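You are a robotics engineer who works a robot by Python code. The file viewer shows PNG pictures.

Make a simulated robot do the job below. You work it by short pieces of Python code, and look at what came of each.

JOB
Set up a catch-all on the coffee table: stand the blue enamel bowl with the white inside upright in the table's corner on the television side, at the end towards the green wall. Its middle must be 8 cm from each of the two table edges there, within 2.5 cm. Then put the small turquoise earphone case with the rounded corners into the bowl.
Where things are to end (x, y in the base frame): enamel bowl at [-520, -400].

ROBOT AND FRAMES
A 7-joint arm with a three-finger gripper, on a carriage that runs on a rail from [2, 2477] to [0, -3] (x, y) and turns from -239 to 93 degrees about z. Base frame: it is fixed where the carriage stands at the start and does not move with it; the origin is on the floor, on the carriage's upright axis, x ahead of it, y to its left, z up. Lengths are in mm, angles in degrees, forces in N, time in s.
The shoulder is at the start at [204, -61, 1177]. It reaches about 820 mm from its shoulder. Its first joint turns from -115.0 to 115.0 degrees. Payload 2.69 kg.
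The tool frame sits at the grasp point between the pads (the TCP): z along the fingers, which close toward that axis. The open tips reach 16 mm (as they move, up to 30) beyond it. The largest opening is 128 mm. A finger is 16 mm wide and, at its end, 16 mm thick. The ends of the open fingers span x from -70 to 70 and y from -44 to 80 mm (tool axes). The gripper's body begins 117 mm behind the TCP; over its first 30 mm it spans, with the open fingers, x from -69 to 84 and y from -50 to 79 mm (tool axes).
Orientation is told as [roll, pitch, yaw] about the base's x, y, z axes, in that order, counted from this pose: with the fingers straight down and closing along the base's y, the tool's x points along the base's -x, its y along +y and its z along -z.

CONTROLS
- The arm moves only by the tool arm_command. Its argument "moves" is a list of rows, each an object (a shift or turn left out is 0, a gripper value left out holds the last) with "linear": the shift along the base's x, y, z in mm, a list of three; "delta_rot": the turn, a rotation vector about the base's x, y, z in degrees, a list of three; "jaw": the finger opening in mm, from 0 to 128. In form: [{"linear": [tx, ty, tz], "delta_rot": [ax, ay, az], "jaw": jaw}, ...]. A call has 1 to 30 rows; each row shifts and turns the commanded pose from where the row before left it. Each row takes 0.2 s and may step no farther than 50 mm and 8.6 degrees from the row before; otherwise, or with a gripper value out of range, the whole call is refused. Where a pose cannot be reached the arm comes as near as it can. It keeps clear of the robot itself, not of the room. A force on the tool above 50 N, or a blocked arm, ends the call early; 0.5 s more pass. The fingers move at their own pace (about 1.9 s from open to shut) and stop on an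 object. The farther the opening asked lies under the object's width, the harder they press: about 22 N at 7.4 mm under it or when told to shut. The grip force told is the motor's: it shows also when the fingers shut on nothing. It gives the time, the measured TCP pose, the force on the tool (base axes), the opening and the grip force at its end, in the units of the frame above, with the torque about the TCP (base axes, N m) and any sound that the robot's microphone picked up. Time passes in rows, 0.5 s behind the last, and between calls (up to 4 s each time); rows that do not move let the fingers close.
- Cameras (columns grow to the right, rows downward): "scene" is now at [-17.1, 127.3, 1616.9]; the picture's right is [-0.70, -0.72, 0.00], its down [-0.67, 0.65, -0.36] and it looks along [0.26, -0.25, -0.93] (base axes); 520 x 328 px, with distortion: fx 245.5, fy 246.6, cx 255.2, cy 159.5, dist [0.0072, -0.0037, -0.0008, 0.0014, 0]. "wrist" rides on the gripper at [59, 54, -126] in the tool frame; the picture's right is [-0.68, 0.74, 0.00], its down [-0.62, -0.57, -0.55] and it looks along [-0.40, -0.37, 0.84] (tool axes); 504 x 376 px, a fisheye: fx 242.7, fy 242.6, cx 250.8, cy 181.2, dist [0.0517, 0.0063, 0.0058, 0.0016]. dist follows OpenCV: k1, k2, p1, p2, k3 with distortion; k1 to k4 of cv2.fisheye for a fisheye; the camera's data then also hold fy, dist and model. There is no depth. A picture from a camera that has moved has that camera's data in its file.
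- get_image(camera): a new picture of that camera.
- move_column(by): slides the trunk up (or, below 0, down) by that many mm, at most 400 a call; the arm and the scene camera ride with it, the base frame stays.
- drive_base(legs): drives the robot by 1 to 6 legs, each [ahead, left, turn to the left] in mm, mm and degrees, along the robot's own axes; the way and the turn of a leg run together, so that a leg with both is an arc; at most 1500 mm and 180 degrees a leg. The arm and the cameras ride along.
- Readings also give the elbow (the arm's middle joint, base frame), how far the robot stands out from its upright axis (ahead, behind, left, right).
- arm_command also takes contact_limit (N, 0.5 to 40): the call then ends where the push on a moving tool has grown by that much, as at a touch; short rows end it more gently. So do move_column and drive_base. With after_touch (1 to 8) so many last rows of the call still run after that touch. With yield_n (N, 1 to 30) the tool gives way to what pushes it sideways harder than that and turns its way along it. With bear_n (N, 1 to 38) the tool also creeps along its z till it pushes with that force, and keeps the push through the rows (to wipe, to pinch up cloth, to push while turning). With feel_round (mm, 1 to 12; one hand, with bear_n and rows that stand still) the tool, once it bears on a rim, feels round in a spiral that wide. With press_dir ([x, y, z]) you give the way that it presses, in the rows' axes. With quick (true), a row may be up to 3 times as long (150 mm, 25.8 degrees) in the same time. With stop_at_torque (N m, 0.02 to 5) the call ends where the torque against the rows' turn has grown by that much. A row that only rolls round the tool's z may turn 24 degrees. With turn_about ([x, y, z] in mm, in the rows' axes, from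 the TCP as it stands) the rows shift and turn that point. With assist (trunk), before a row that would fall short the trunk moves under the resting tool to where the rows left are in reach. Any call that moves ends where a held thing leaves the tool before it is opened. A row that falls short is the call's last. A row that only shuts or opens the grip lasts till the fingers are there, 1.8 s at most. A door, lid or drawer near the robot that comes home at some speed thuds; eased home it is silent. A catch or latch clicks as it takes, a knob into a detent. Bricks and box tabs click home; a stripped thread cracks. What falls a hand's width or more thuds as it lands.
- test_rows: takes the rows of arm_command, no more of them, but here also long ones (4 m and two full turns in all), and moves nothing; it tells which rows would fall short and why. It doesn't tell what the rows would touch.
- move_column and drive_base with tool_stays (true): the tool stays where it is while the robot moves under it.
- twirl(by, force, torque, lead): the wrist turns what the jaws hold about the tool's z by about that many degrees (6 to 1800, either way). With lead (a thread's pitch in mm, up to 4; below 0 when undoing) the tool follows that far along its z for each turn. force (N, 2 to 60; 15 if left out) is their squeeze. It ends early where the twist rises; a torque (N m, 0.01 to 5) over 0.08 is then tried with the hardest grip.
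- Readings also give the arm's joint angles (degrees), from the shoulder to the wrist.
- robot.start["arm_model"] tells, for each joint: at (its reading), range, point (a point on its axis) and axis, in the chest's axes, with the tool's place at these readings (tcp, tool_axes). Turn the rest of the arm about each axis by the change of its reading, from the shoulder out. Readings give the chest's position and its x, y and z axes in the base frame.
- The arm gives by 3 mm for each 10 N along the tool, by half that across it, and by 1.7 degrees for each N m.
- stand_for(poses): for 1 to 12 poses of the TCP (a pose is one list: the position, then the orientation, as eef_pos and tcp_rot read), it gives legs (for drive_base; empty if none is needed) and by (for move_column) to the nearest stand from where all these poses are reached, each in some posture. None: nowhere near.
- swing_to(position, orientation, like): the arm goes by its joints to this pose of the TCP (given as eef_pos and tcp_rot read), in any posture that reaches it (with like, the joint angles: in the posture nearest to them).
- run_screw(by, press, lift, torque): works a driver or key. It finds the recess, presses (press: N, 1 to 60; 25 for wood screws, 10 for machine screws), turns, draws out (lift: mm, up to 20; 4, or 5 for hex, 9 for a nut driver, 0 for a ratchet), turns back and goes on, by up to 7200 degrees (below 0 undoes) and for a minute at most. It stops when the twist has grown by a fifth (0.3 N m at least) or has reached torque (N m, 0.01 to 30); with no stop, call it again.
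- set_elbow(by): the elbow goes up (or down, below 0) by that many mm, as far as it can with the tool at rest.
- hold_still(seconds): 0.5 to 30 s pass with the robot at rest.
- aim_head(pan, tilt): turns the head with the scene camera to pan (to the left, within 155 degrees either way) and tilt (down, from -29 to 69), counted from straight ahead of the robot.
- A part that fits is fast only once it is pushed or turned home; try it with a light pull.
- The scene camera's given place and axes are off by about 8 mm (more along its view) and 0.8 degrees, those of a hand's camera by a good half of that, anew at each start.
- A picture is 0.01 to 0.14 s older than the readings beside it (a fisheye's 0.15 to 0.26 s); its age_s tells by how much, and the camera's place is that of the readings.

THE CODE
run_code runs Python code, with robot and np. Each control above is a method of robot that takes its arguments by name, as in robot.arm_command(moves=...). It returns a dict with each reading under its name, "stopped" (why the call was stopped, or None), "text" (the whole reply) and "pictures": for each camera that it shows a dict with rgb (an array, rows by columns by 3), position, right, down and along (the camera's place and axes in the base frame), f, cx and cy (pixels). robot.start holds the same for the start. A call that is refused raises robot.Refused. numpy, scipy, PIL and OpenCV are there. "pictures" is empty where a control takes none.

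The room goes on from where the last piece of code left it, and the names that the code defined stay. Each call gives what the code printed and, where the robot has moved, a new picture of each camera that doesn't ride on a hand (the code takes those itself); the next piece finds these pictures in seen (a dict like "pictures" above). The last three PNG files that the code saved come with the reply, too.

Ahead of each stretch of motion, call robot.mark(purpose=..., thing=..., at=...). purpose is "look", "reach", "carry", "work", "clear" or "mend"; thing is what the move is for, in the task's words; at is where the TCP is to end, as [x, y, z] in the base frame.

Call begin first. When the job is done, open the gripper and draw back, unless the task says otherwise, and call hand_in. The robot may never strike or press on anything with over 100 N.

Request:
begin()

```text
The code runs in /workdir/runs/start0.
time: 0.0
eef_pos: [542.1, -233.8, 1019.0]
tcp_rot: [0.0, 0.0, 0.1]
wrist_force: [-0.1, 0.1, 0.4]
ft_torque: [0.03, 0.02, 0.02]
opening: 128.1
gripper_force: 0.0
joint angles: [23.1, 3.9, 31.6, 98.9, -15.5, 57.9, -42.4]
elbow: [363.4, -143.8, 1421.9]
trunk travel left (down, up): [-814.0, 176.0]
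robot x, y, heading: [3.1, 0.2, -0.1]
stands out: [624.0, 219.0, 2687.0, 293.0]
chest position: [0.3, 0.2, 1195.8]
chest axes: [[1.0, 0.0, 0.0], [0.0, 1.0, 0.0], [0.0, 0.0, 1.0]]
head pan, tilt: [-44.1, 68.8]
at 0 s; pictures: scene
```

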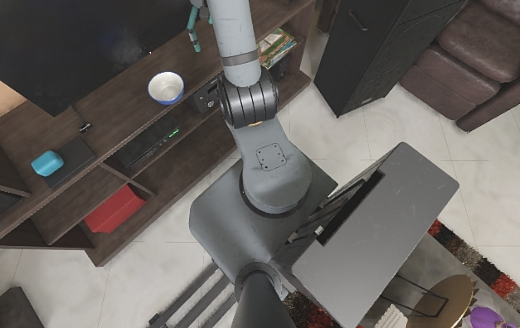

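```python
import numpy as np, cv2
from PIL import Image
s=robot.start
for k,v in s.items():
    if k!='pictures': print(k, v)
def save(p,name,sc=2):
    im=Image.fromarray(p['rgb']); im=im.resize((im.width*sc,im.height*sc),Image.LANCZOS); im.save(name)
p=s['pictures']['scene']
print({k:v for k,v in p.items() if k!='rgb'})
save(p,'s0.png',3)
w=robot.get_image(camera='wrist')
print(w['text'])
pw=w['pictures']['wrist']
print({k:v for k,v in pw.items() if k!='rgb'})
save(pw,'w0.png',3)
```

```text
stopped None
text time: 0.0
eef_pos: [542.1, -233.8, 1019.0]
tcp_rot: [0.0, 0.0, 0.1]
wrist_force: [-0.1, 0.1, 0.4]
ft_torque: [0.03, 0.02, 0.02]
opening: 128.1
gripper_force: 0.0
joint angles: [23.1, 3.9, 31.6, 98.9, -15.5, 57.9, -42.4]
elbow: [363.4, -143.8, 1421.9]
trunk travel left (down, up): [-814.0, 176.0]
robot x, y, heading: [3.1, 0.2, -0.1]
stands out: [624.0, 219.0, 2687.0, 293.0]
chest position: [0.3, 0.2, 1195.8]
chest axes: [[1.0, 0.0, 0.0], [0.0, 1.0, 0.0], [0.0, 0.0, 1.0]]
head pan, tilt: [-44.1, 68.8]
time 0.0
eef_pos [542.1, -233.8, 1019.0]
tcp_rot [0.0, 0.0, 0.1]
wrist_force [-0.1, 0.1, 0.4]
ft_torque [0.03, 0.02, 0.02]
opening 128.1
gripper_force 0.0
joint angles [23.1, 3.9, 31.6, 98.9, -15.5, 57.9, -42.4]
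elbow [363.4, -143.8, 1421.9]
trunk travel left (down, up) [-814.0, 176.0]
robot x, y, heading [3.1, 0.2, -0.1]
stands out [624.0, 219.0, 2687.0, 293.0]
chest position [0.3, 0.2, 1195.8]
chest axes [[1.0, 0.0, 0.0], [0.0, 1.0, 0.0], [0.0, 0.0, 1.0]]
head pan, tilt [-44.1, 68.8]
arm_model {'at': [23.06, 3.88, 31.56, 98.86, -15.47, 57.92, -42.41], 'range': [[-112.0, 112.0], [-135.0, 135.0], [-18.0, 155.0], [2.0, 147.0], [-164.0, 164.0], [-164.0, 164.0], [-172.0, 172.0]], 'point': [[60.0, 0.0, -100.0], [204.5, -61.5, -20.0], [204.5, -61.5, 0.0], [365.2, -143.2, 226.3], [436.1, -179.2, 204.7], [543.6, -233.9, 101.9], [543.6, -233.9, 31.9]], 'axis': [[0.0, 0.0, -1.0], [0.0, 0.0, -1.0], [0.4531, 0.8915, 0.0], [0.4531, 0.8915, 0.0], [0.6787, -0.345, -0.6484], [0.5841, 0.6393, -0.5001], [0.0, 0.0001, -1.0]], 'slides': [False, False, False, False, False, False, False], 'tcp': [543.6, -233.9, -178.1], 'tool_axes': [[-1.0, 0.0001, 0.0], [0.0001, 1.0, 0.0001], [0.0, 0.0001, -1.0]]}
{'position': array([ -17.1,  127.3, 1616.9]), 'right': array([-0.6958, -0.7182,  0.    ]), 'down': array([-0.6694,  0.6485, -0.3624]), 'along': array([ 0.2603, -0.2521, -0.932 ]), 'f': 245.5, 'cx': 255.2, 'cy': 159.5, 'fy': 246.6, 'dist': array([ 0.0072, -0.0037, -0.0008,  0.0014,  0.    ]), 'model': 'radial', 'age_s': 0.042}
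taken
{'position': array([ 484.1, -178.8, 1146.4]), 'right': array([0.6768, 0.7361, 0.0021]), 'down': array([ 0.6152, -0.5672,  0.5476]), 'along': array([ 0.4042, -0.3694, -0.8368]), 'f': 242.7, 'cx': 250.8, 'cy': 181.2, 'fy': 242.6, 'dist': array([0.0517, 0.0063, 0.0058, 0.0016]), 'model': 'fisheye', 'age_s': 0.199}
at 0 s; pictures: s0.png, w0.png
```

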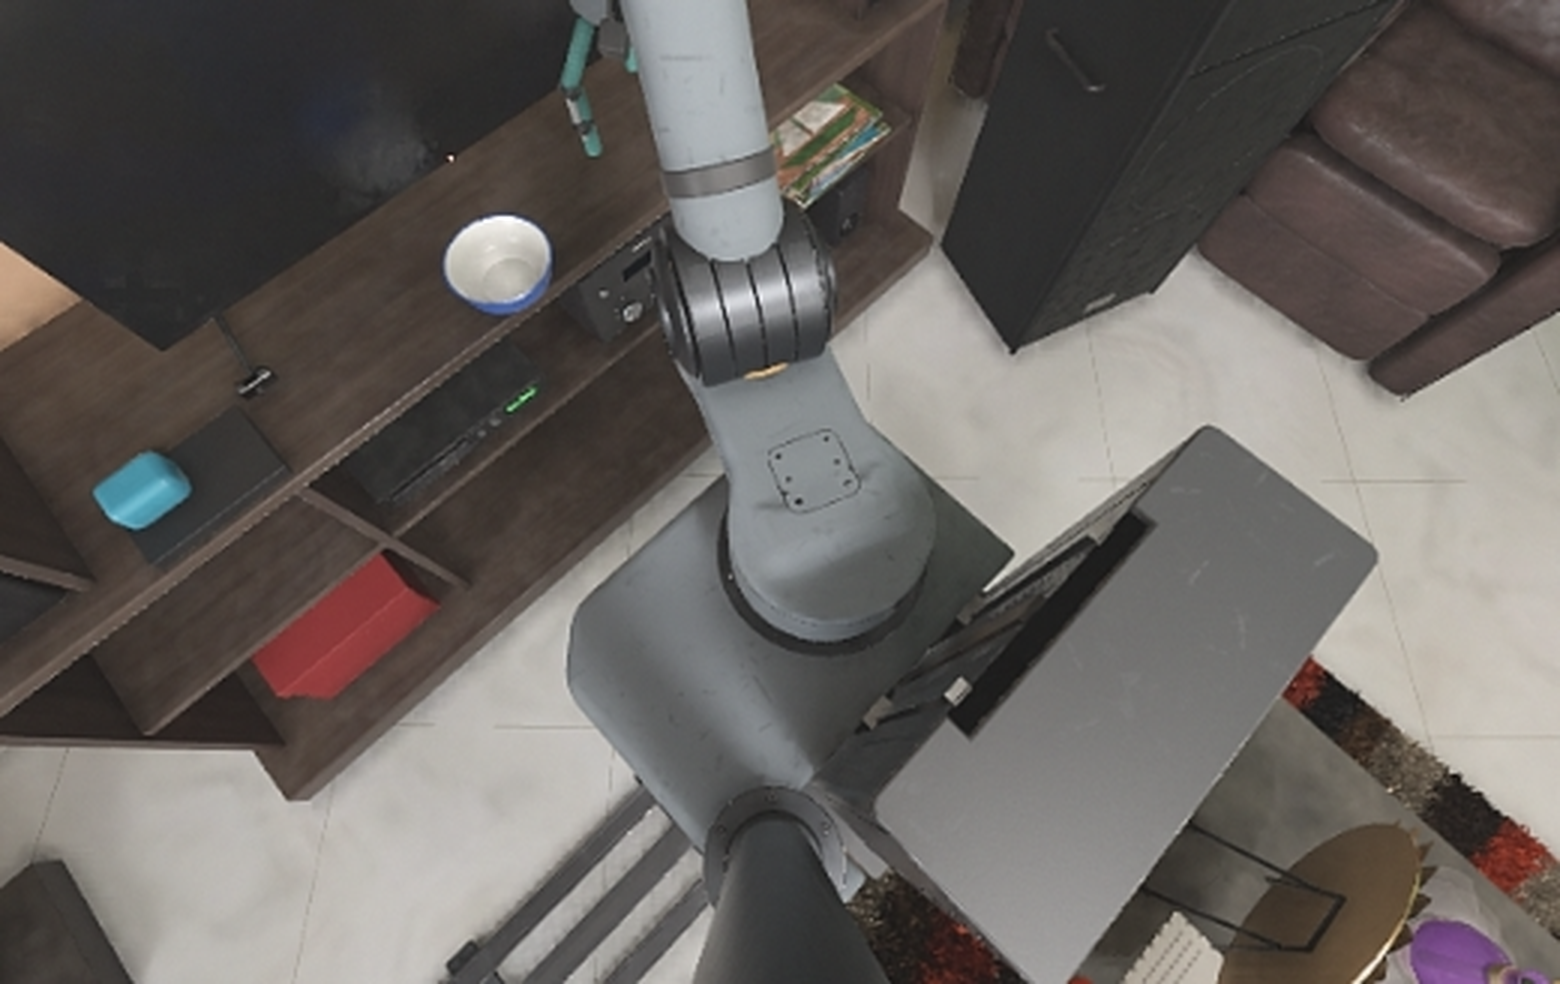

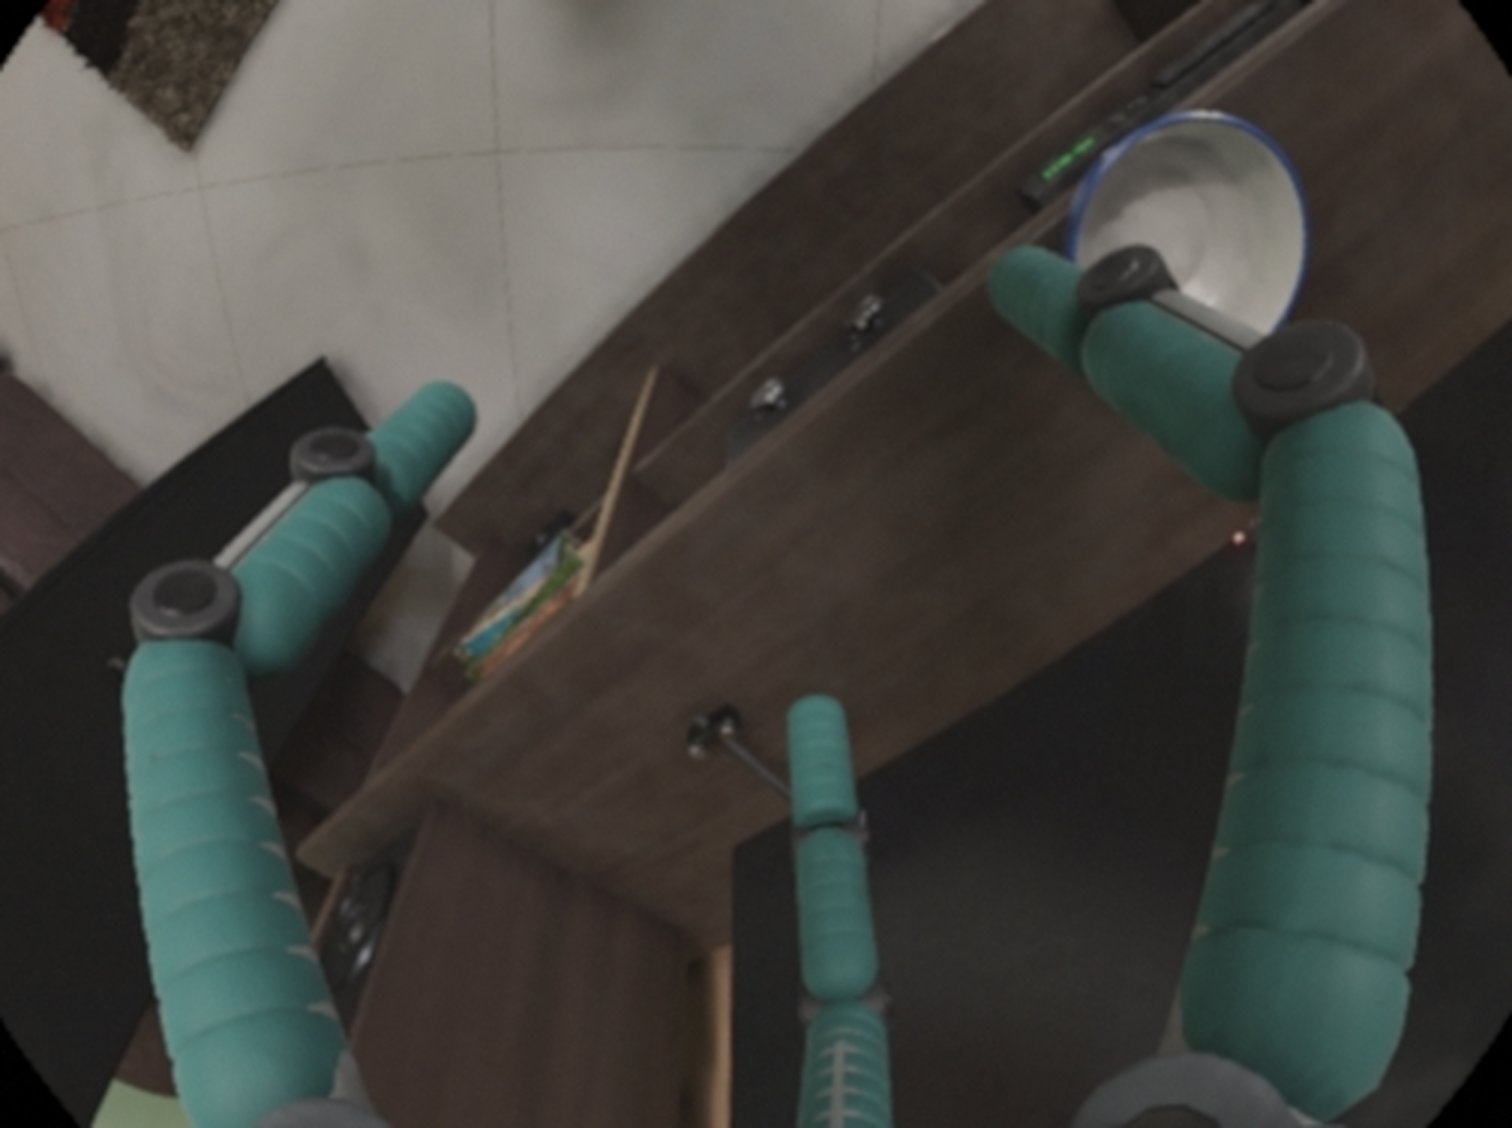

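```python
def Kof(p): return np.array([[p['f'],0,p['cx']],[0,p.get('fy',p['f']),p['cy']],[0,0,1.]])
def Rof(p): return np.array([p['right'],p['down'],p['along']]).T
def ray(p,u,v):
    pt=np.array([[[u,v]]],float)
    if p.get('model')=='fisheye': n=cv2.fisheye.undistortPoints(pt,Kof(p),np.array(p['dist'],float))
    else: n=cv2.undistortPoints(pt,Kof(p),np.array(p['dist'],float))
    d=Rof(p)@np.array([n[0,0,0],n[0,0,1],1.]); return np.array(p['position'],float), d/np.linalg.norm(d)
def onz(p,u,v,z):
    o,d=ray(p,u,v); return o+d*(z-o[2])/d[2]
def proj(p,X):
    X=np.atleast_2d(np.array(X,float)); c=(X-np.array(p['position']))@Rof(p)
    if p.get('model')=='fisheye':
        r=np.hypot(c[:,0],c[:,1]); th=np.arctan2(r,c[:,2]); k=p['dist']
        td=th*(1+k[0]*th**2+k[1]*th**4+k[2]*th**6+k[3]*th**8)
        s=td/np.maximum(r,1e-9)
        return np.c_[p['f']*c[:,0]*s+p['cx'],p['fy']*c[:,1]*s+p['cy']]
    uv,_=cv2.projectPoints(c.reshape(-1,1,3),np.zeros(3),np.zeros(3),Kof(p),np.array(p['dist'],float)); return uv.reshape(-1,2)
def tri(rays):
    A=np.zeros((3,3));b=np.zeros(3)
    for o,d in rays:
        M=np.eye(3)-np.outer(d,d);A+=M;b+=M@o
    X=np.linalg.solve(A,b)
    return X,[np.linalg.norm(np.cross(X-o,d)) for o,d in rays]
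def u3(x,sc=3): return (x+0.5)/sc-0.5
S0=p;W0=pw
print('bowl',tri([ray(S0,u3(498),u3(260)),ray(W0,u3(1188),u3(235))]))
print('tv led',tri([ray(S0,u3(451),u3(158)),ray(W0,u3(1239),u3(538))]))
print('green',tri([ray(S0,u3(521),u3(400)),ray(W0,u3(1068),u3(160))]))
for z in (600,650,700,750,800): print(z,onz(S0,u3(142),u3(485),z),onz(S0,u3(94),u3(493),z),onz(S0,u3(190),u3(485),z))
robot.mark(purpose='look',thing='turquoise earphone case',at=s['eef_pos'])
r=robot.aim_head(pan=45,tilt=45)
print(r['text'])
S1=robot.get_image(camera='scene')['pictures']['scene']; save(S1,'s1.png',3)
```

```text
bowl (array([656.22564429, -49.55345536, 827.06349097]), [np.float64(7.509277015167923), np.float64(7.509277015168115)])
tv led (array([ 841.69149303, -102.13354143,  825.06232201]), [np.float64(5.620062410815271), np.float64(5.620062410815328)])
green (array([697.59135417,  19.96805323, 478.460602  ]), [np.float64(4.833543554265056), np.float64(4.833543554265158)])
600 [902.24258883 521.44203502 600.        ] [939.69347643 578.24179355 600.        ] [852.97310586 470.4449835  600.        ]
650 [857.0393934  502.06244829 650.        ] [892.64885669 556.06941703 650.        ] [810.19244375 453.57287299 650.        ]
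700 [811.83619796 482.68286155 700.        ] [845.60423694 533.89704052 700.        ] [767.41178165 436.70076249 700.        ]
750 [766.63300252 463.30327482 750.        ] [798.55961719 511.724664   750.        ] [724.63111955 419.82865198 750.        ]
800 [721.42980708 443.92368808 800.        ] [751.51499744 489.55228749 800.        ] [681.85045744 402.95654147 800.        ]
time: 2.0
eef_pos: [542.2, -233.8, 1019.0]
tcp_rot: [0.0, 0.0, 0.1]
wrist_force: [0.6, -0.1, 0.5]
ft_torque: [0.01, -0.01, -0.01]
opening: 128.1
gripper_force: 0.1
joint angles: [23.1, 3.9, 31.6, 98.9, -15.5, 57.9, -42.4]
elbow: [363.4, -143.8, 1421.9]
trunk travel left (down, up): [-814.0, 176.0]
robot x, y, heading: [3.1, 0.2, -0.1]
stands out: [624.0, 219.0, 2687.0, 293.0]
chest position: [0.3, 0.2, 1195.8]
chest axes: [[1.0, 0.0, 0.0], [0.0, 1.0, 0.0], [0.0, 0.0, 1.0]]
head pan, tilt: [45.0, 45.0]
at 2 s; pictures: scene, s1.png
```

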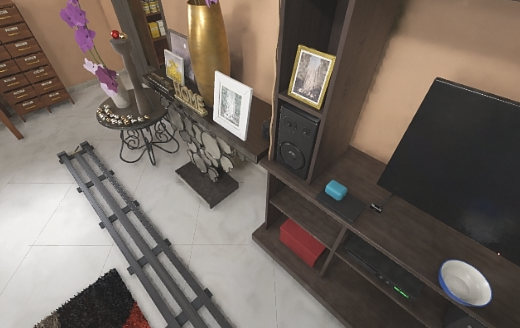

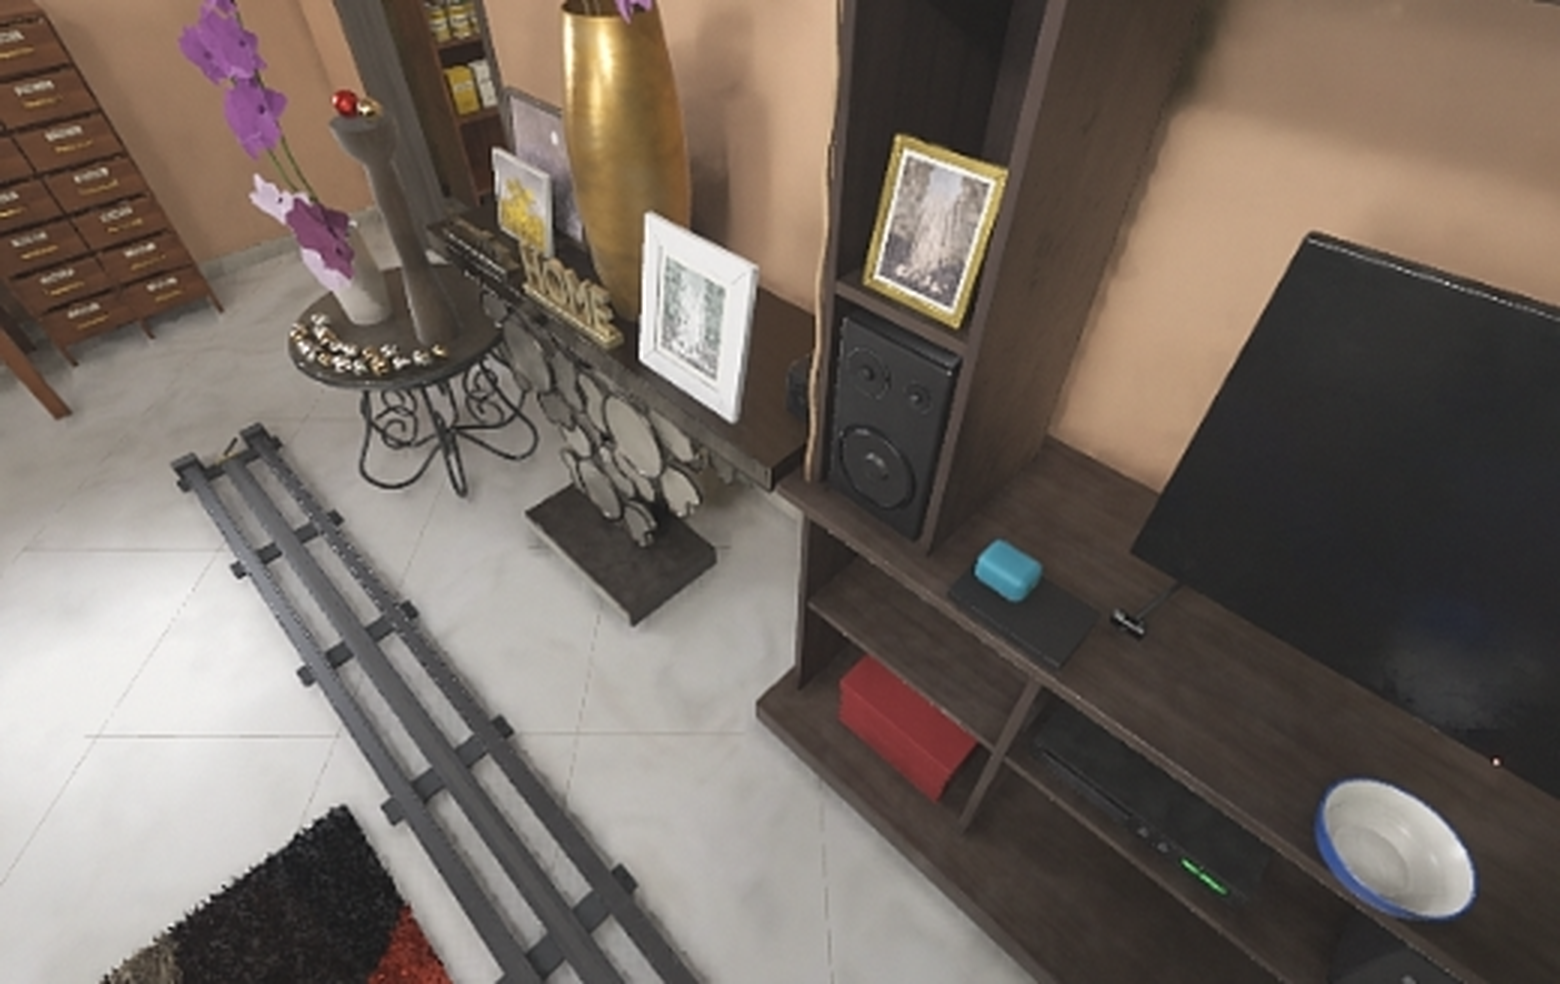

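```python
print({k:v for k,v in S1.items() if k!='rgb'})
robot.mark(purpose='look',thing='coffee table',at=s['eef_pos'])
r=robot.aim_head(pan=-150,tilt=50)
S2=robot.get_image(camera='scene')['pictures']['scene']; save(S2,'s2.png',3)
print({k:v for k,v in S2.items() if k!='rgb'})
```

```text
{'position': array([   2.7,  231.6, 1648. ]), 'right': array([ 0.7073, -0.7069,  0.    ]), 'down': array([-0.5002, -0.5005, -0.7066]), 'along': array([ 0.4995,  0.4998, -0.7076]), 'f': 245.5, 'cx': 255.2, 'cy': 159.5, 'fy': 246.6, 'dist': array([ 0.0072, -0.0037, -0.0008,  0.0014,  0.    ]), 'model': 'radial', 'age_s': 0.046}
{'position': array([-132.5,  126.8, 1640.6]), 'right': array([-0.5012,  0.8653,  0.    ]), 'down': array([ 0.6624,  0.3837, -0.6434]), 'along': array([-0.5567, -0.3225, -0.7655]), 'f': 245.5, 'cx': 255.2, 'cy': 159.5, 'fy': 246.6, 'dist': array([ 0.0072, -0.0037, -0.0008,  0.0014,  0.    ]), 'model': 'radial', 'age_s': 0.046}
at 5 s; pictures: scene, s2.png
```

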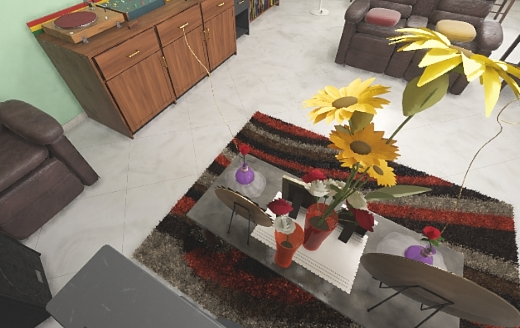

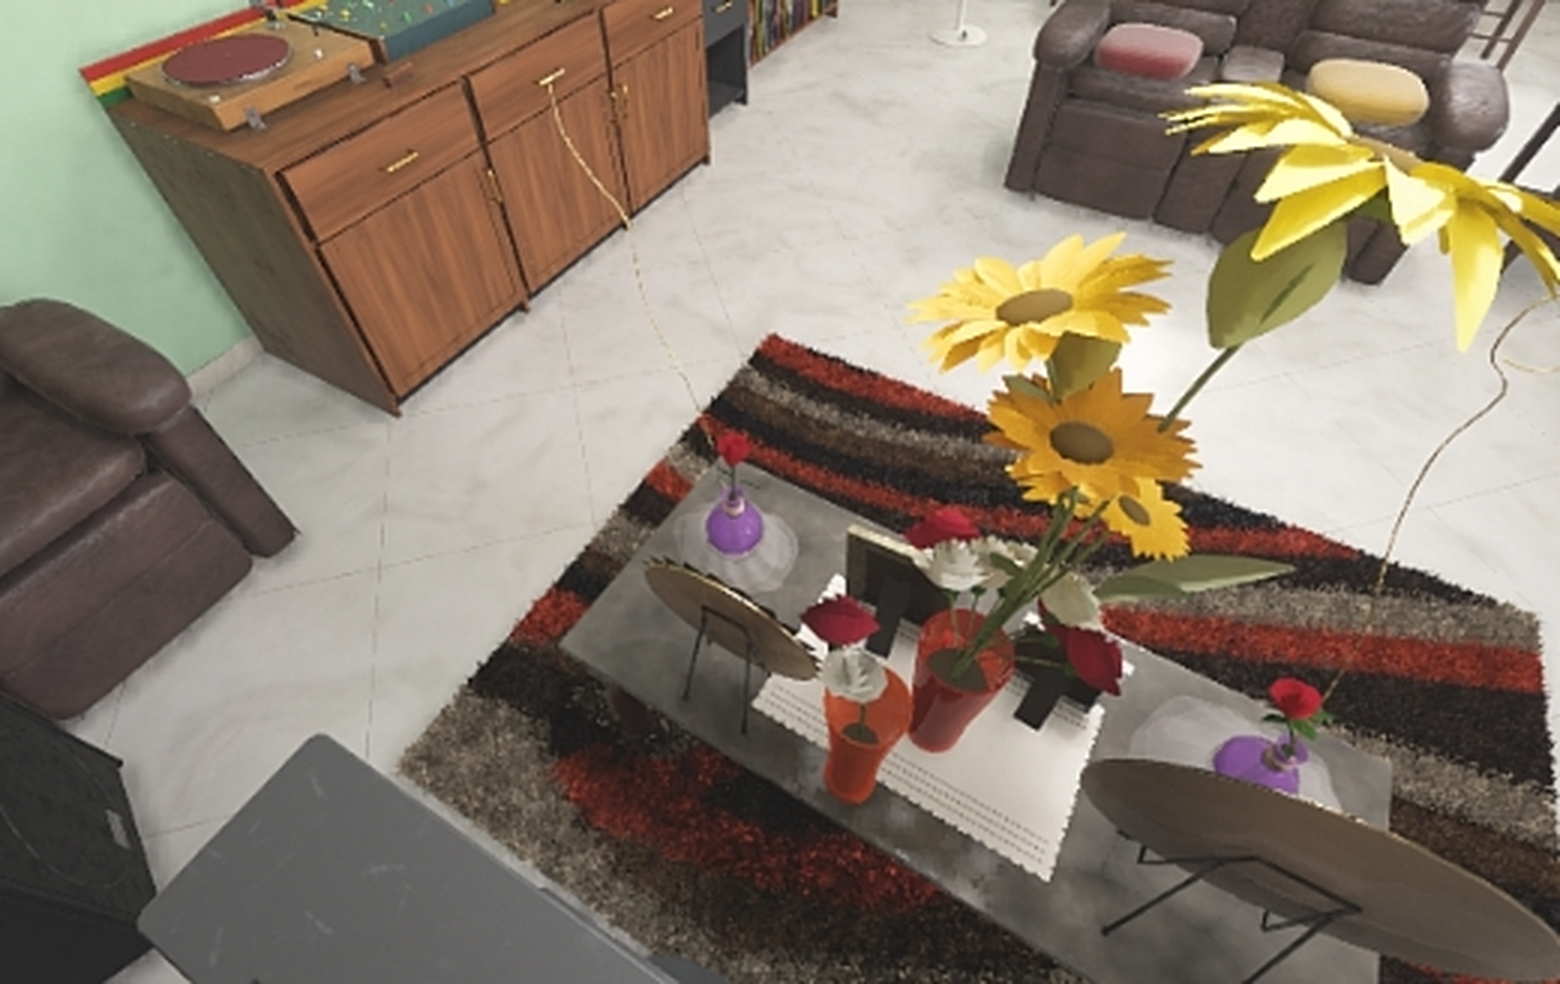

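```python
np.set_printoptions(precision=1,suppress=True)
for z in (350,400,420,440,460,480,500):
    print(z,'corner',onz(S2,u3(559),u3(645),z),'far',onz(S2,u3(727),u3(455),z),'far2',onz(S2,u3(1390),u3(762),z),'edge',onz(S2,u3(1075),u3(982),z),'feet',onz(S2,u3(685),u3(699),z),onz(S2,u3(744),u3(734),z), 'S0 edge',onz(S0,u3(1290),u3(700),z),onz(S0,u3(1558),u3(945),z))
def crop(p,name,u0,v0,u1,v1,sc=8,gain=1.0):
    a=p['rgb'][v0:v1,u0:u1].astype(float)
    if gain!=1: a=255*(a/255)**(1/gain)
    im=Image.fromarray(np.clip(a,0,255).astype(np.uint8)); im=im.resize((im.width*sc,im.height*sc),Image.BICUBIC); im.save(name)
crop(S2,'c2.png',170,130,320,280,8,1.3)
crop(S0,'c0.png',370,220,520,328,8,1.3)
```

```text
350 corner [-511.4 -555.3  350. ] far [-1089.2  -535.2   350. ] far2 [-1059.9   830.8   350. ] edge [-472.6  446.8  350. ] feet [-543.4 -284.2  350. ] [-542.3 -157.2  350. ] S0 edge [-541.5 -563.5  350. ] [-1003.6  -541.3   350. ]
400 corner [-496.7 -528.9  400. ] far [-1052.2  -509.6   400. ] far2 [-1024.    803.5   400. ] edge [-459.4  434.4  400. ] feet [-527.4 -268.3  400. ] [-526.4 -146.2  400. ] S0 edge [-520.8 -536.2  400. ] [-964.7 -514.9  400. ]
420 corner [-490.8 -518.3  420. ] far [-1037.4  -499.3   420. ] far2 [-1009.6   792.6   420. ] edge [-454.2  429.5  420. ] feet [-521.1 -261.9  420. ] [-520.1 -141.8  420. ] S0 edge [-512.5 -525.3  420. ] [-949.1 -504.3  420. ]
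440 corner [-484.9 -507.8  440. ] far [-1022.5  -489.1   440. ] far2 [-995.3  781.7  440. ] edge [-448.9  424.5  440. ] feet [-514.7 -255.6  440. ] [-513.7 -137.4  440. ] S0 edge [-504.2 -514.4  440. ] [-933.5 -493.8  440. ]
460 corner [-479.1 -497.2  460. ] far [-1007.7  -478.8   460. ] far2 [-980.9  770.8  460. ] edge [-443.6  419.6  460. ] feet [-508.3 -249.2  460. ] [-507.4 -133.   460. ] S0 edge [-496.  -503.5  460. ] [-917.9 -483.2  460. ]
480 corner [-473.2 -486.6  480. ] far [-992.9 -468.5  480. ] far2 [-966.5  759.9  480. ] edge [-438.4  414.6  480. ] feet [-502.  -242.8  480. ] [-501.  -128.6  480. ] S0 edge [-487.7 -492.6  480. ] [-902.4 -472.7  480. ]
500 corner [-467.3 -476.1  500. ] far [-978.  -458.3  500. ] far2 [-952.2  749.   500. ] edge [-433.1  409.6  500. ] feet [-495.6 -236.5  500. ] [-494.7 -124.2  500. ] S0 edge [-479.4 -481.7  500. ] [-886.8 -462.1  500. ]
at 5 s; pictures: c2.png, c0.png
```

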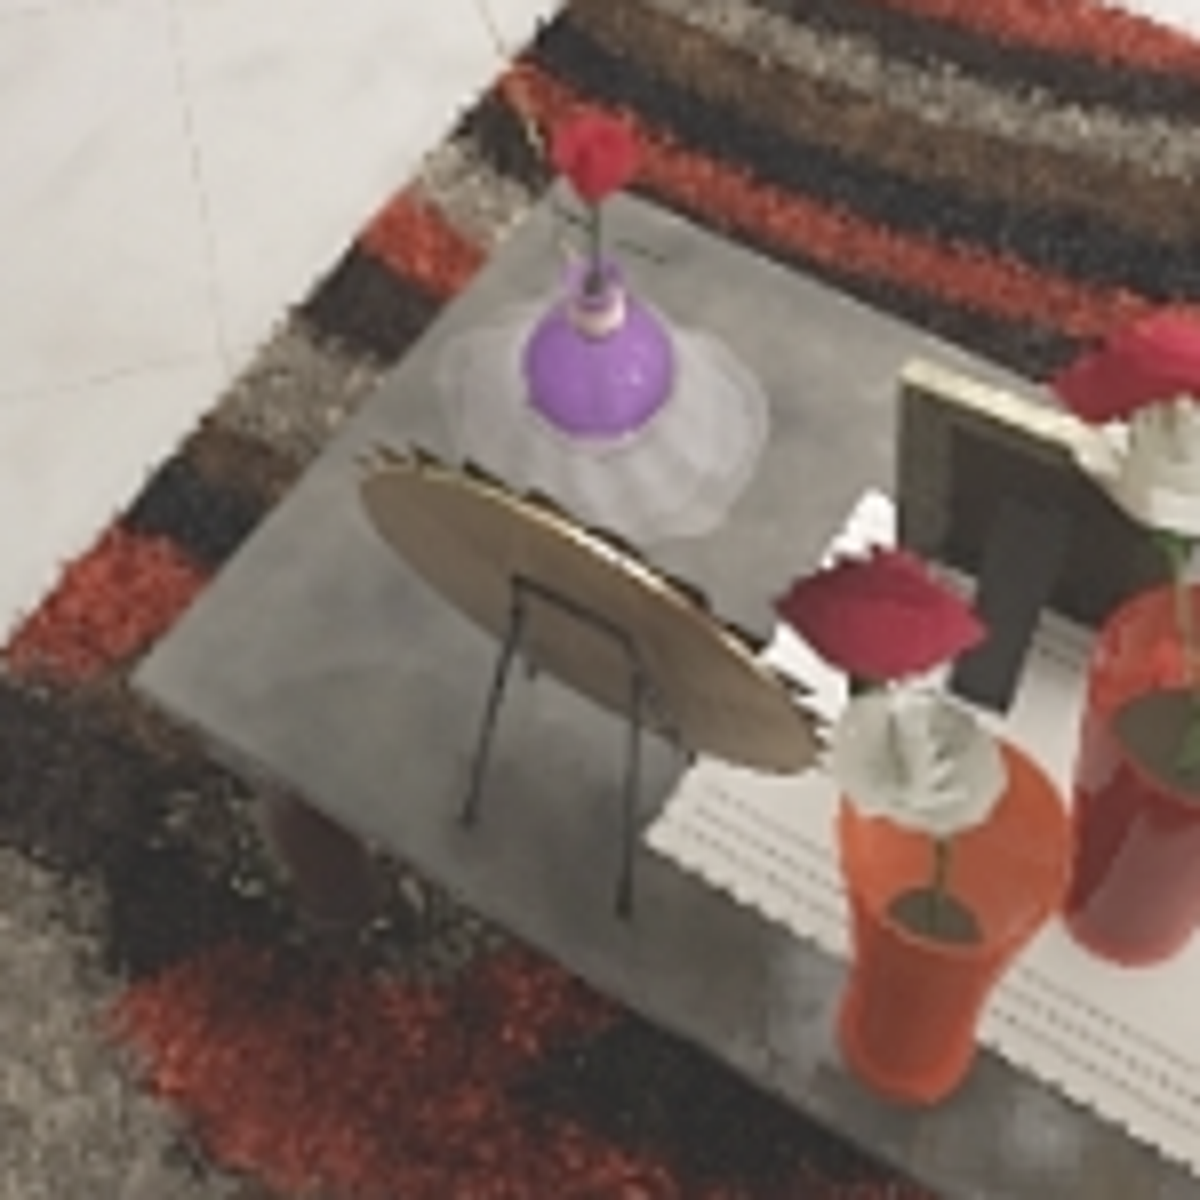

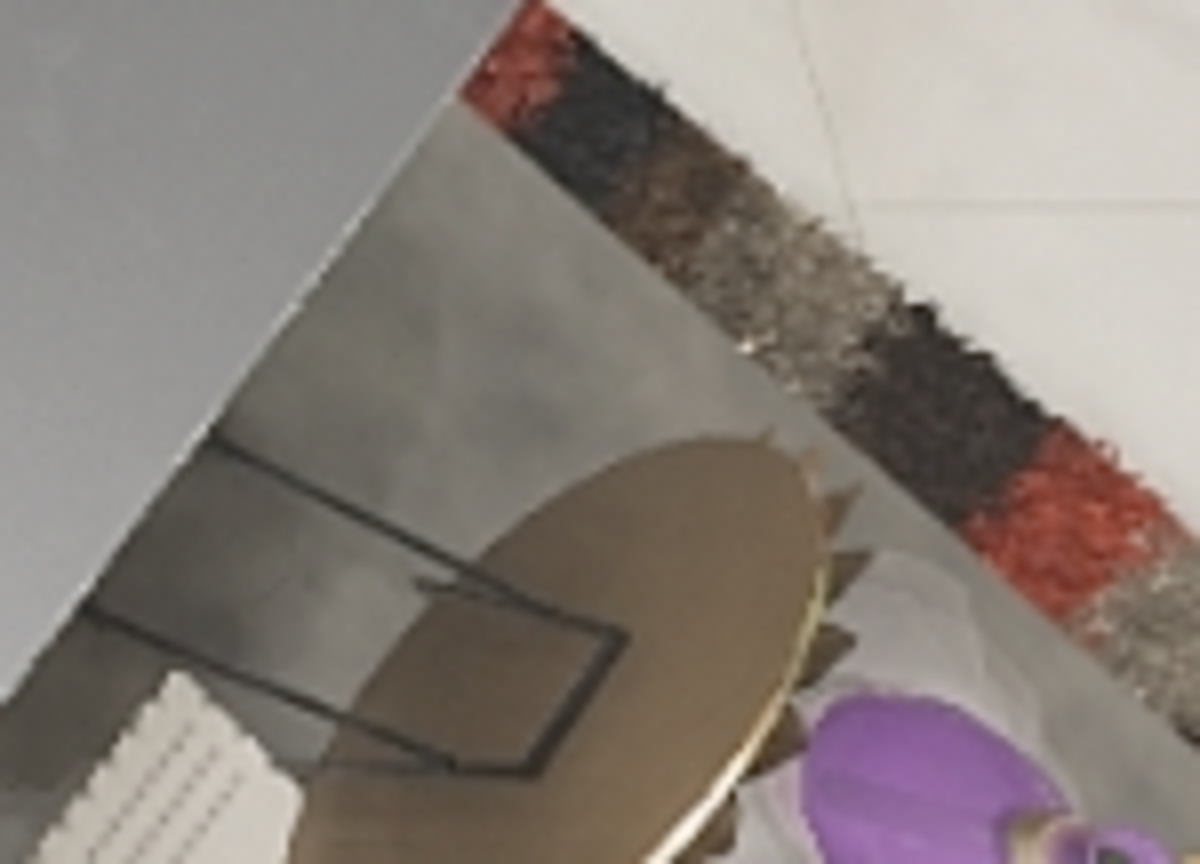

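```python
print('rail',[onz(S1,u3(a),u3(b),40) for a,b in [(233,462),(615,975)]])
print('floor lines S1',[onz(S1,u3(a),u3(b),0) for a,b in [(88,737),(740,733),(25,551),(725,547)]])
print('floor lines S0',[onz(S0,u3(a),u3(b),0) for a,b in [(1322,481),(1465,481),(940,478),(400,724),(610,728),(1400,737),(1555,737)]])
for z in (740,770,800):
    print(z,'stand edge S1',[onz(S1,u3(a),u3(b),z) for a,b in [(778,485),(1040,675),(1440,965)]],'S0',[onz(S0,u3(a),u3(b),z) for a,b in [(5,700),(300,480),(650,217),(935,3)]],'W0',[onz(W0,u3(a),u3(b),z) for a,b in [(300,855),(760,445),(1310,10)]])
crop(S0,'b0.png',135,55,200,120,14,1.2)
crop(S1,'b1.png',430,250,500,320,14,1.2)
crop(W0,'b2.png',345,25,450,130,9,1.3)
```

```text
rail [array([  -0.7, 2613.1,   40. ]), array([ 28.1, 654.6,  40. ])]
floor lines S1 [array([-562.8, 1919.9,    0. ]), array([527.5, 845.7,   0. ]), array([-553.6, 2701.1,    0. ]), array([ 886.1, 1286.2,    0. ])]
floor lines S0 [array([ -472.8, -1240. ,     0. ]), array([ -704.2, -1478.1,     0. ]), array([ 153.1, -605.8,    0. ]), array([575.6, 619.4,   0. ]), array([264.4, 309.5,   0. ]), array([-882.9, -852.1,    0. ]), array([-1104.7, -1080.6,     0. ])]
740 stand edge S1 [array([648.1, 849.5, 740. ]), array([641.8, 339.3, 740. ]), array([ 635.1, -133. ,  740. ])] S0 [array([641. , 705.2, 740. ]), array([641.8, 318.9, 740. ]), array([ 646. , -274.4,  740. ]), array([ 648.9, -914. ,  740. ])] W0 [array([  639.9, -1052.2,   740. ]), array([ 629.2, -305.6,  740. ]), array([627.1, 123.4, 740. ])]
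770 stand edge S1 [array([626.8, 829.1, 770. ]), array([620.7, 335.7, 770. ]), array([ 614.2, -120.9,  770. ])] S0 [array([618.5, 685.4, 770. ]), array([619.3, 312.3, 770. ]), array([ 623.3, -260.7,  770. ]), array([ 626.1, -878.4,  770. ])] W0 [array([ 628.4, -987.7,  770. ]), array([ 618.5, -296.3,  770. ]), array([616.5, 101.1, 770. ])]
800 stand edge S1 [array([605.5, 808.7, 800. ]), array([599.6, 332.1, 800. ]), array([ 593.3, -108.9,  800. ])] S0 [array([596. , 665.7, 800. ]), array([596.7, 305.8, 800. ]), array([ 600.6, -246.9,  800. ]), array([ 603.3, -842.8,  800. ])] W0 [array([ 616.9, -923.2,  800. ]), array([ 607.8, -286.9,  800. ]), array([606. ,  78.8, 800. ])]
at 5 s; pictures: b0.png, b1.png, b2.png
```

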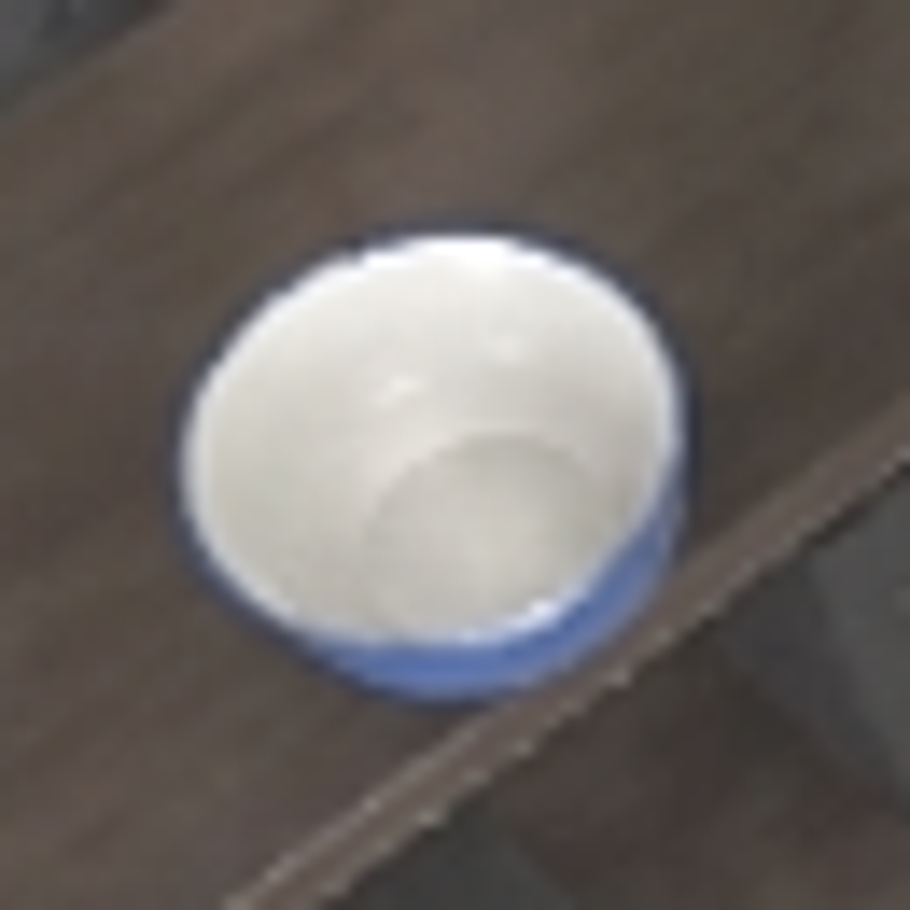

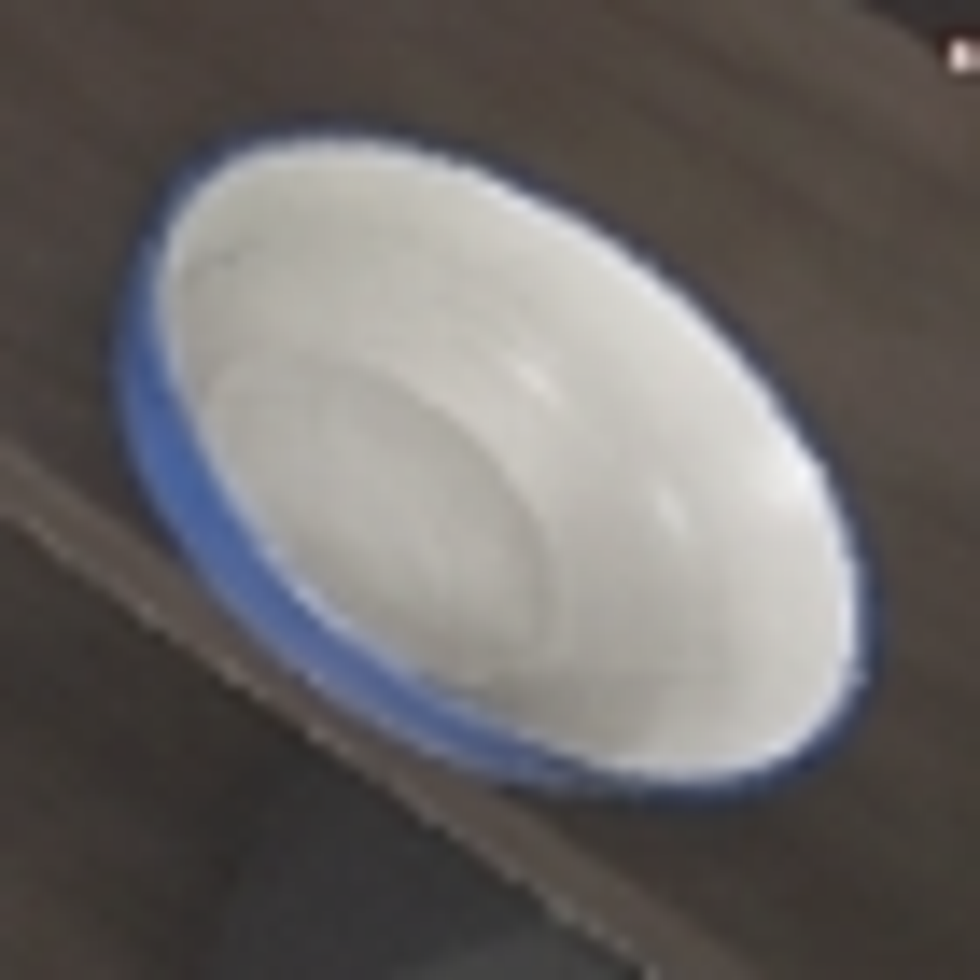

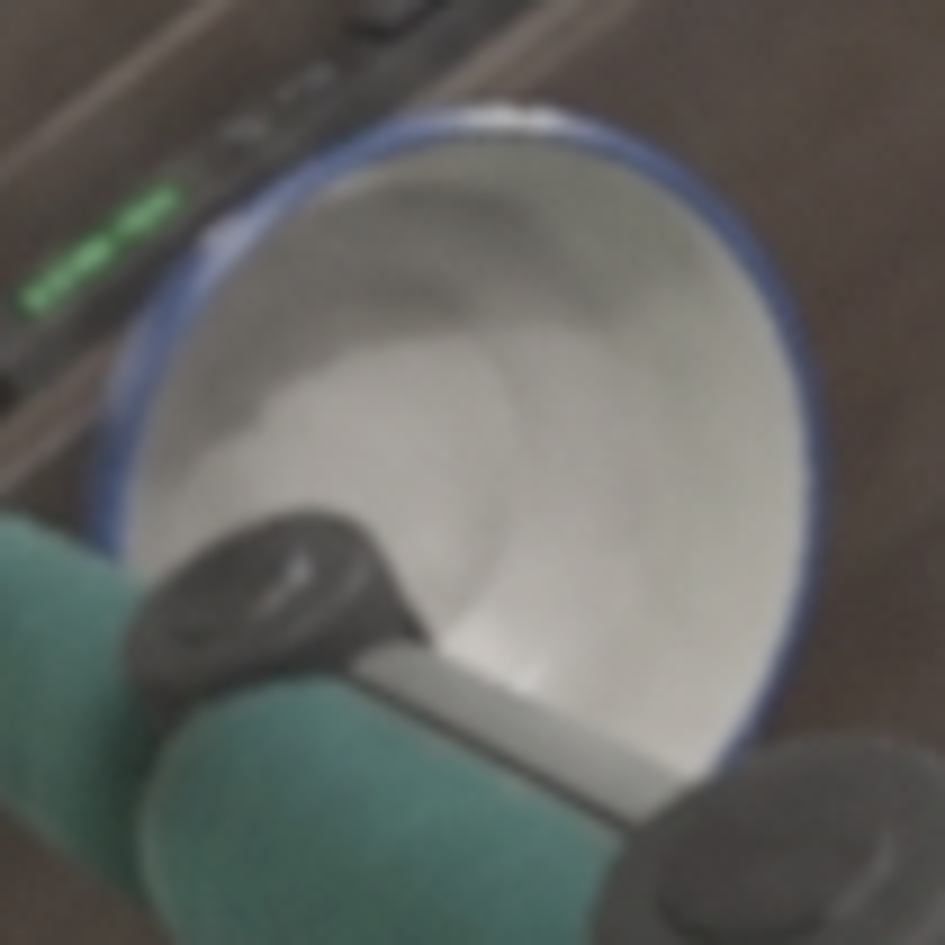

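```python
from scipy.optimize import least_squares
def cp(pts,u0,v0,sc): return [(u0+(a+.5)/sc-.5,v0+(b+.5)/sc-.5) for a,b in pts]
def circ(P):
    P=np.array(P)[:,:2];A=np.c_[2*P,np.ones(len(P))];x=np.linalg.lstsq(A,(P**2).sum(1),rcond=None)[0]
    r=np.sqrt(x[2]+x[0]**2+x[1]**2);return np.array([x[0],x[1],r,np.std(np.linalg.norm(P-x[:2],axis=1))])
rim0=cp([(180,470),(215,365),(300,280),(450,232),(560,255),(650,325),(685,420),(650,520),(560,612),(450,646),(310,632),(215,560)],135,55,14)
rim1=cp([(155,270),(200,185),(320,135),(470,165),(640,260),(790,425),(862,600),(830,720),(690,782),(540,745),(400,670),(270,560),(185,410)],430,250,14)
rimw=cp([(125,530),(160,390),(240,255),(370,165),(510,135),(640,170),(745,270),(808,470),(785,640),(725,755)],345,25,9)
rimwo=cp([(90,520),(120,350),(215,225),(370,125),(510,100),(650,138),(770,255),(828,470),(803,645)],345,25,9)
fl0=cp([(365,560),(390,490),(450,447),(510,433),(580,455),(610,490)],135,55,14)
fl1=cp([(210,395),(290,358),(400,385),(500,465),(555,570),(545,650)],430,250,14)
flw=cp([(490,335),(518,420),(505,520),(465,600)],345,25,9)
for z in (810,820,830,840,850):
    print(z,[circ([onz(P,u,v,z) for u,v in q]) for P,q in ((S0,rim0),(S1,rim1),(W0,rimw),(W0,rimwo))])
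for z in (760,770,780,790):
    print('floor',z,[circ([onz(P,u,v,z) for u,v in q]) for P,q in ((S0,fl0),(S1,fl1),(W0,flw))])
crop(S0,'k0.png',20,130,105,195,12,1.4)
crop(S1,'k1.png',305,165,390,230,12,1.4)
crop(S0,'f0.png',170,0,230,60,14,1.2)
```

```text
810 [array([682.6, -52.3,  71. ,   1. ]), array([682.3, -43.4,  69.7,   0.8]), array([670.6, -48.8,  67.9,   0.3]), array([669.8, -49.9,  73.8,   0.8])]
820 [array([674. , -50.1,  70.1,   1. ]), array([674.2, -40.2,  68.8,   0.7]), array([665.1, -52.7,  65.9,   0.2]), array([664.2, -53.7,  71.6,   0.7])]
830 [array([665.3, -47.9,  69.2,   1. ]), array([666.1, -36.9,  68. ,   0.7]), array([659.5, -56.6,  63.9,   0.2]), array([658.7, -57.5,  69.4,   0.7])]
840 [array([656.6, -45.6,  68.3,   1. ]), array([658. , -33.6,  67.2,   0.7]), array([654. , -60.4,  61.9,   0.2]), array([653.2, -61.4,  67.2,   0.7])]
850 [array([648. , -43.4,  67.4,   0.9]), array([649.9, -30.3,  66.3,   0.7]), array([648.4, -64.3,  59.9,   0.2]), array([647.7, -65.2,  65. ,   0.7])]
floor 760 [array([684. , -54.1,  37.6,   0.3]), array([683.3, -44.6,  36.9,   0.5]), array([663.7, -50.4,  42.1,   0.2])]
floor 770 [array([675.8, -51.9,  37.2,   0.3]), array([675.7, -41.5,  36.5,   0.5]), array([659. , -53.7,  41. ,   0.2])]
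floor 780 [array([667.6, -49.8,  36.8,   0.3]), array([668. , -38.4,  36.1,   0.4]), array([654.4, -57. ,  39.9,   0.2])]
floor 790 [array([659.5, -47.7,  36.3,   0.3]), array([660.3, -35.3,  35.6,   0.4]), array([649.7, -60.3,  38.8,   0.2])]
at 5 s; pictures: k0.png, k1.png, f0.png
```

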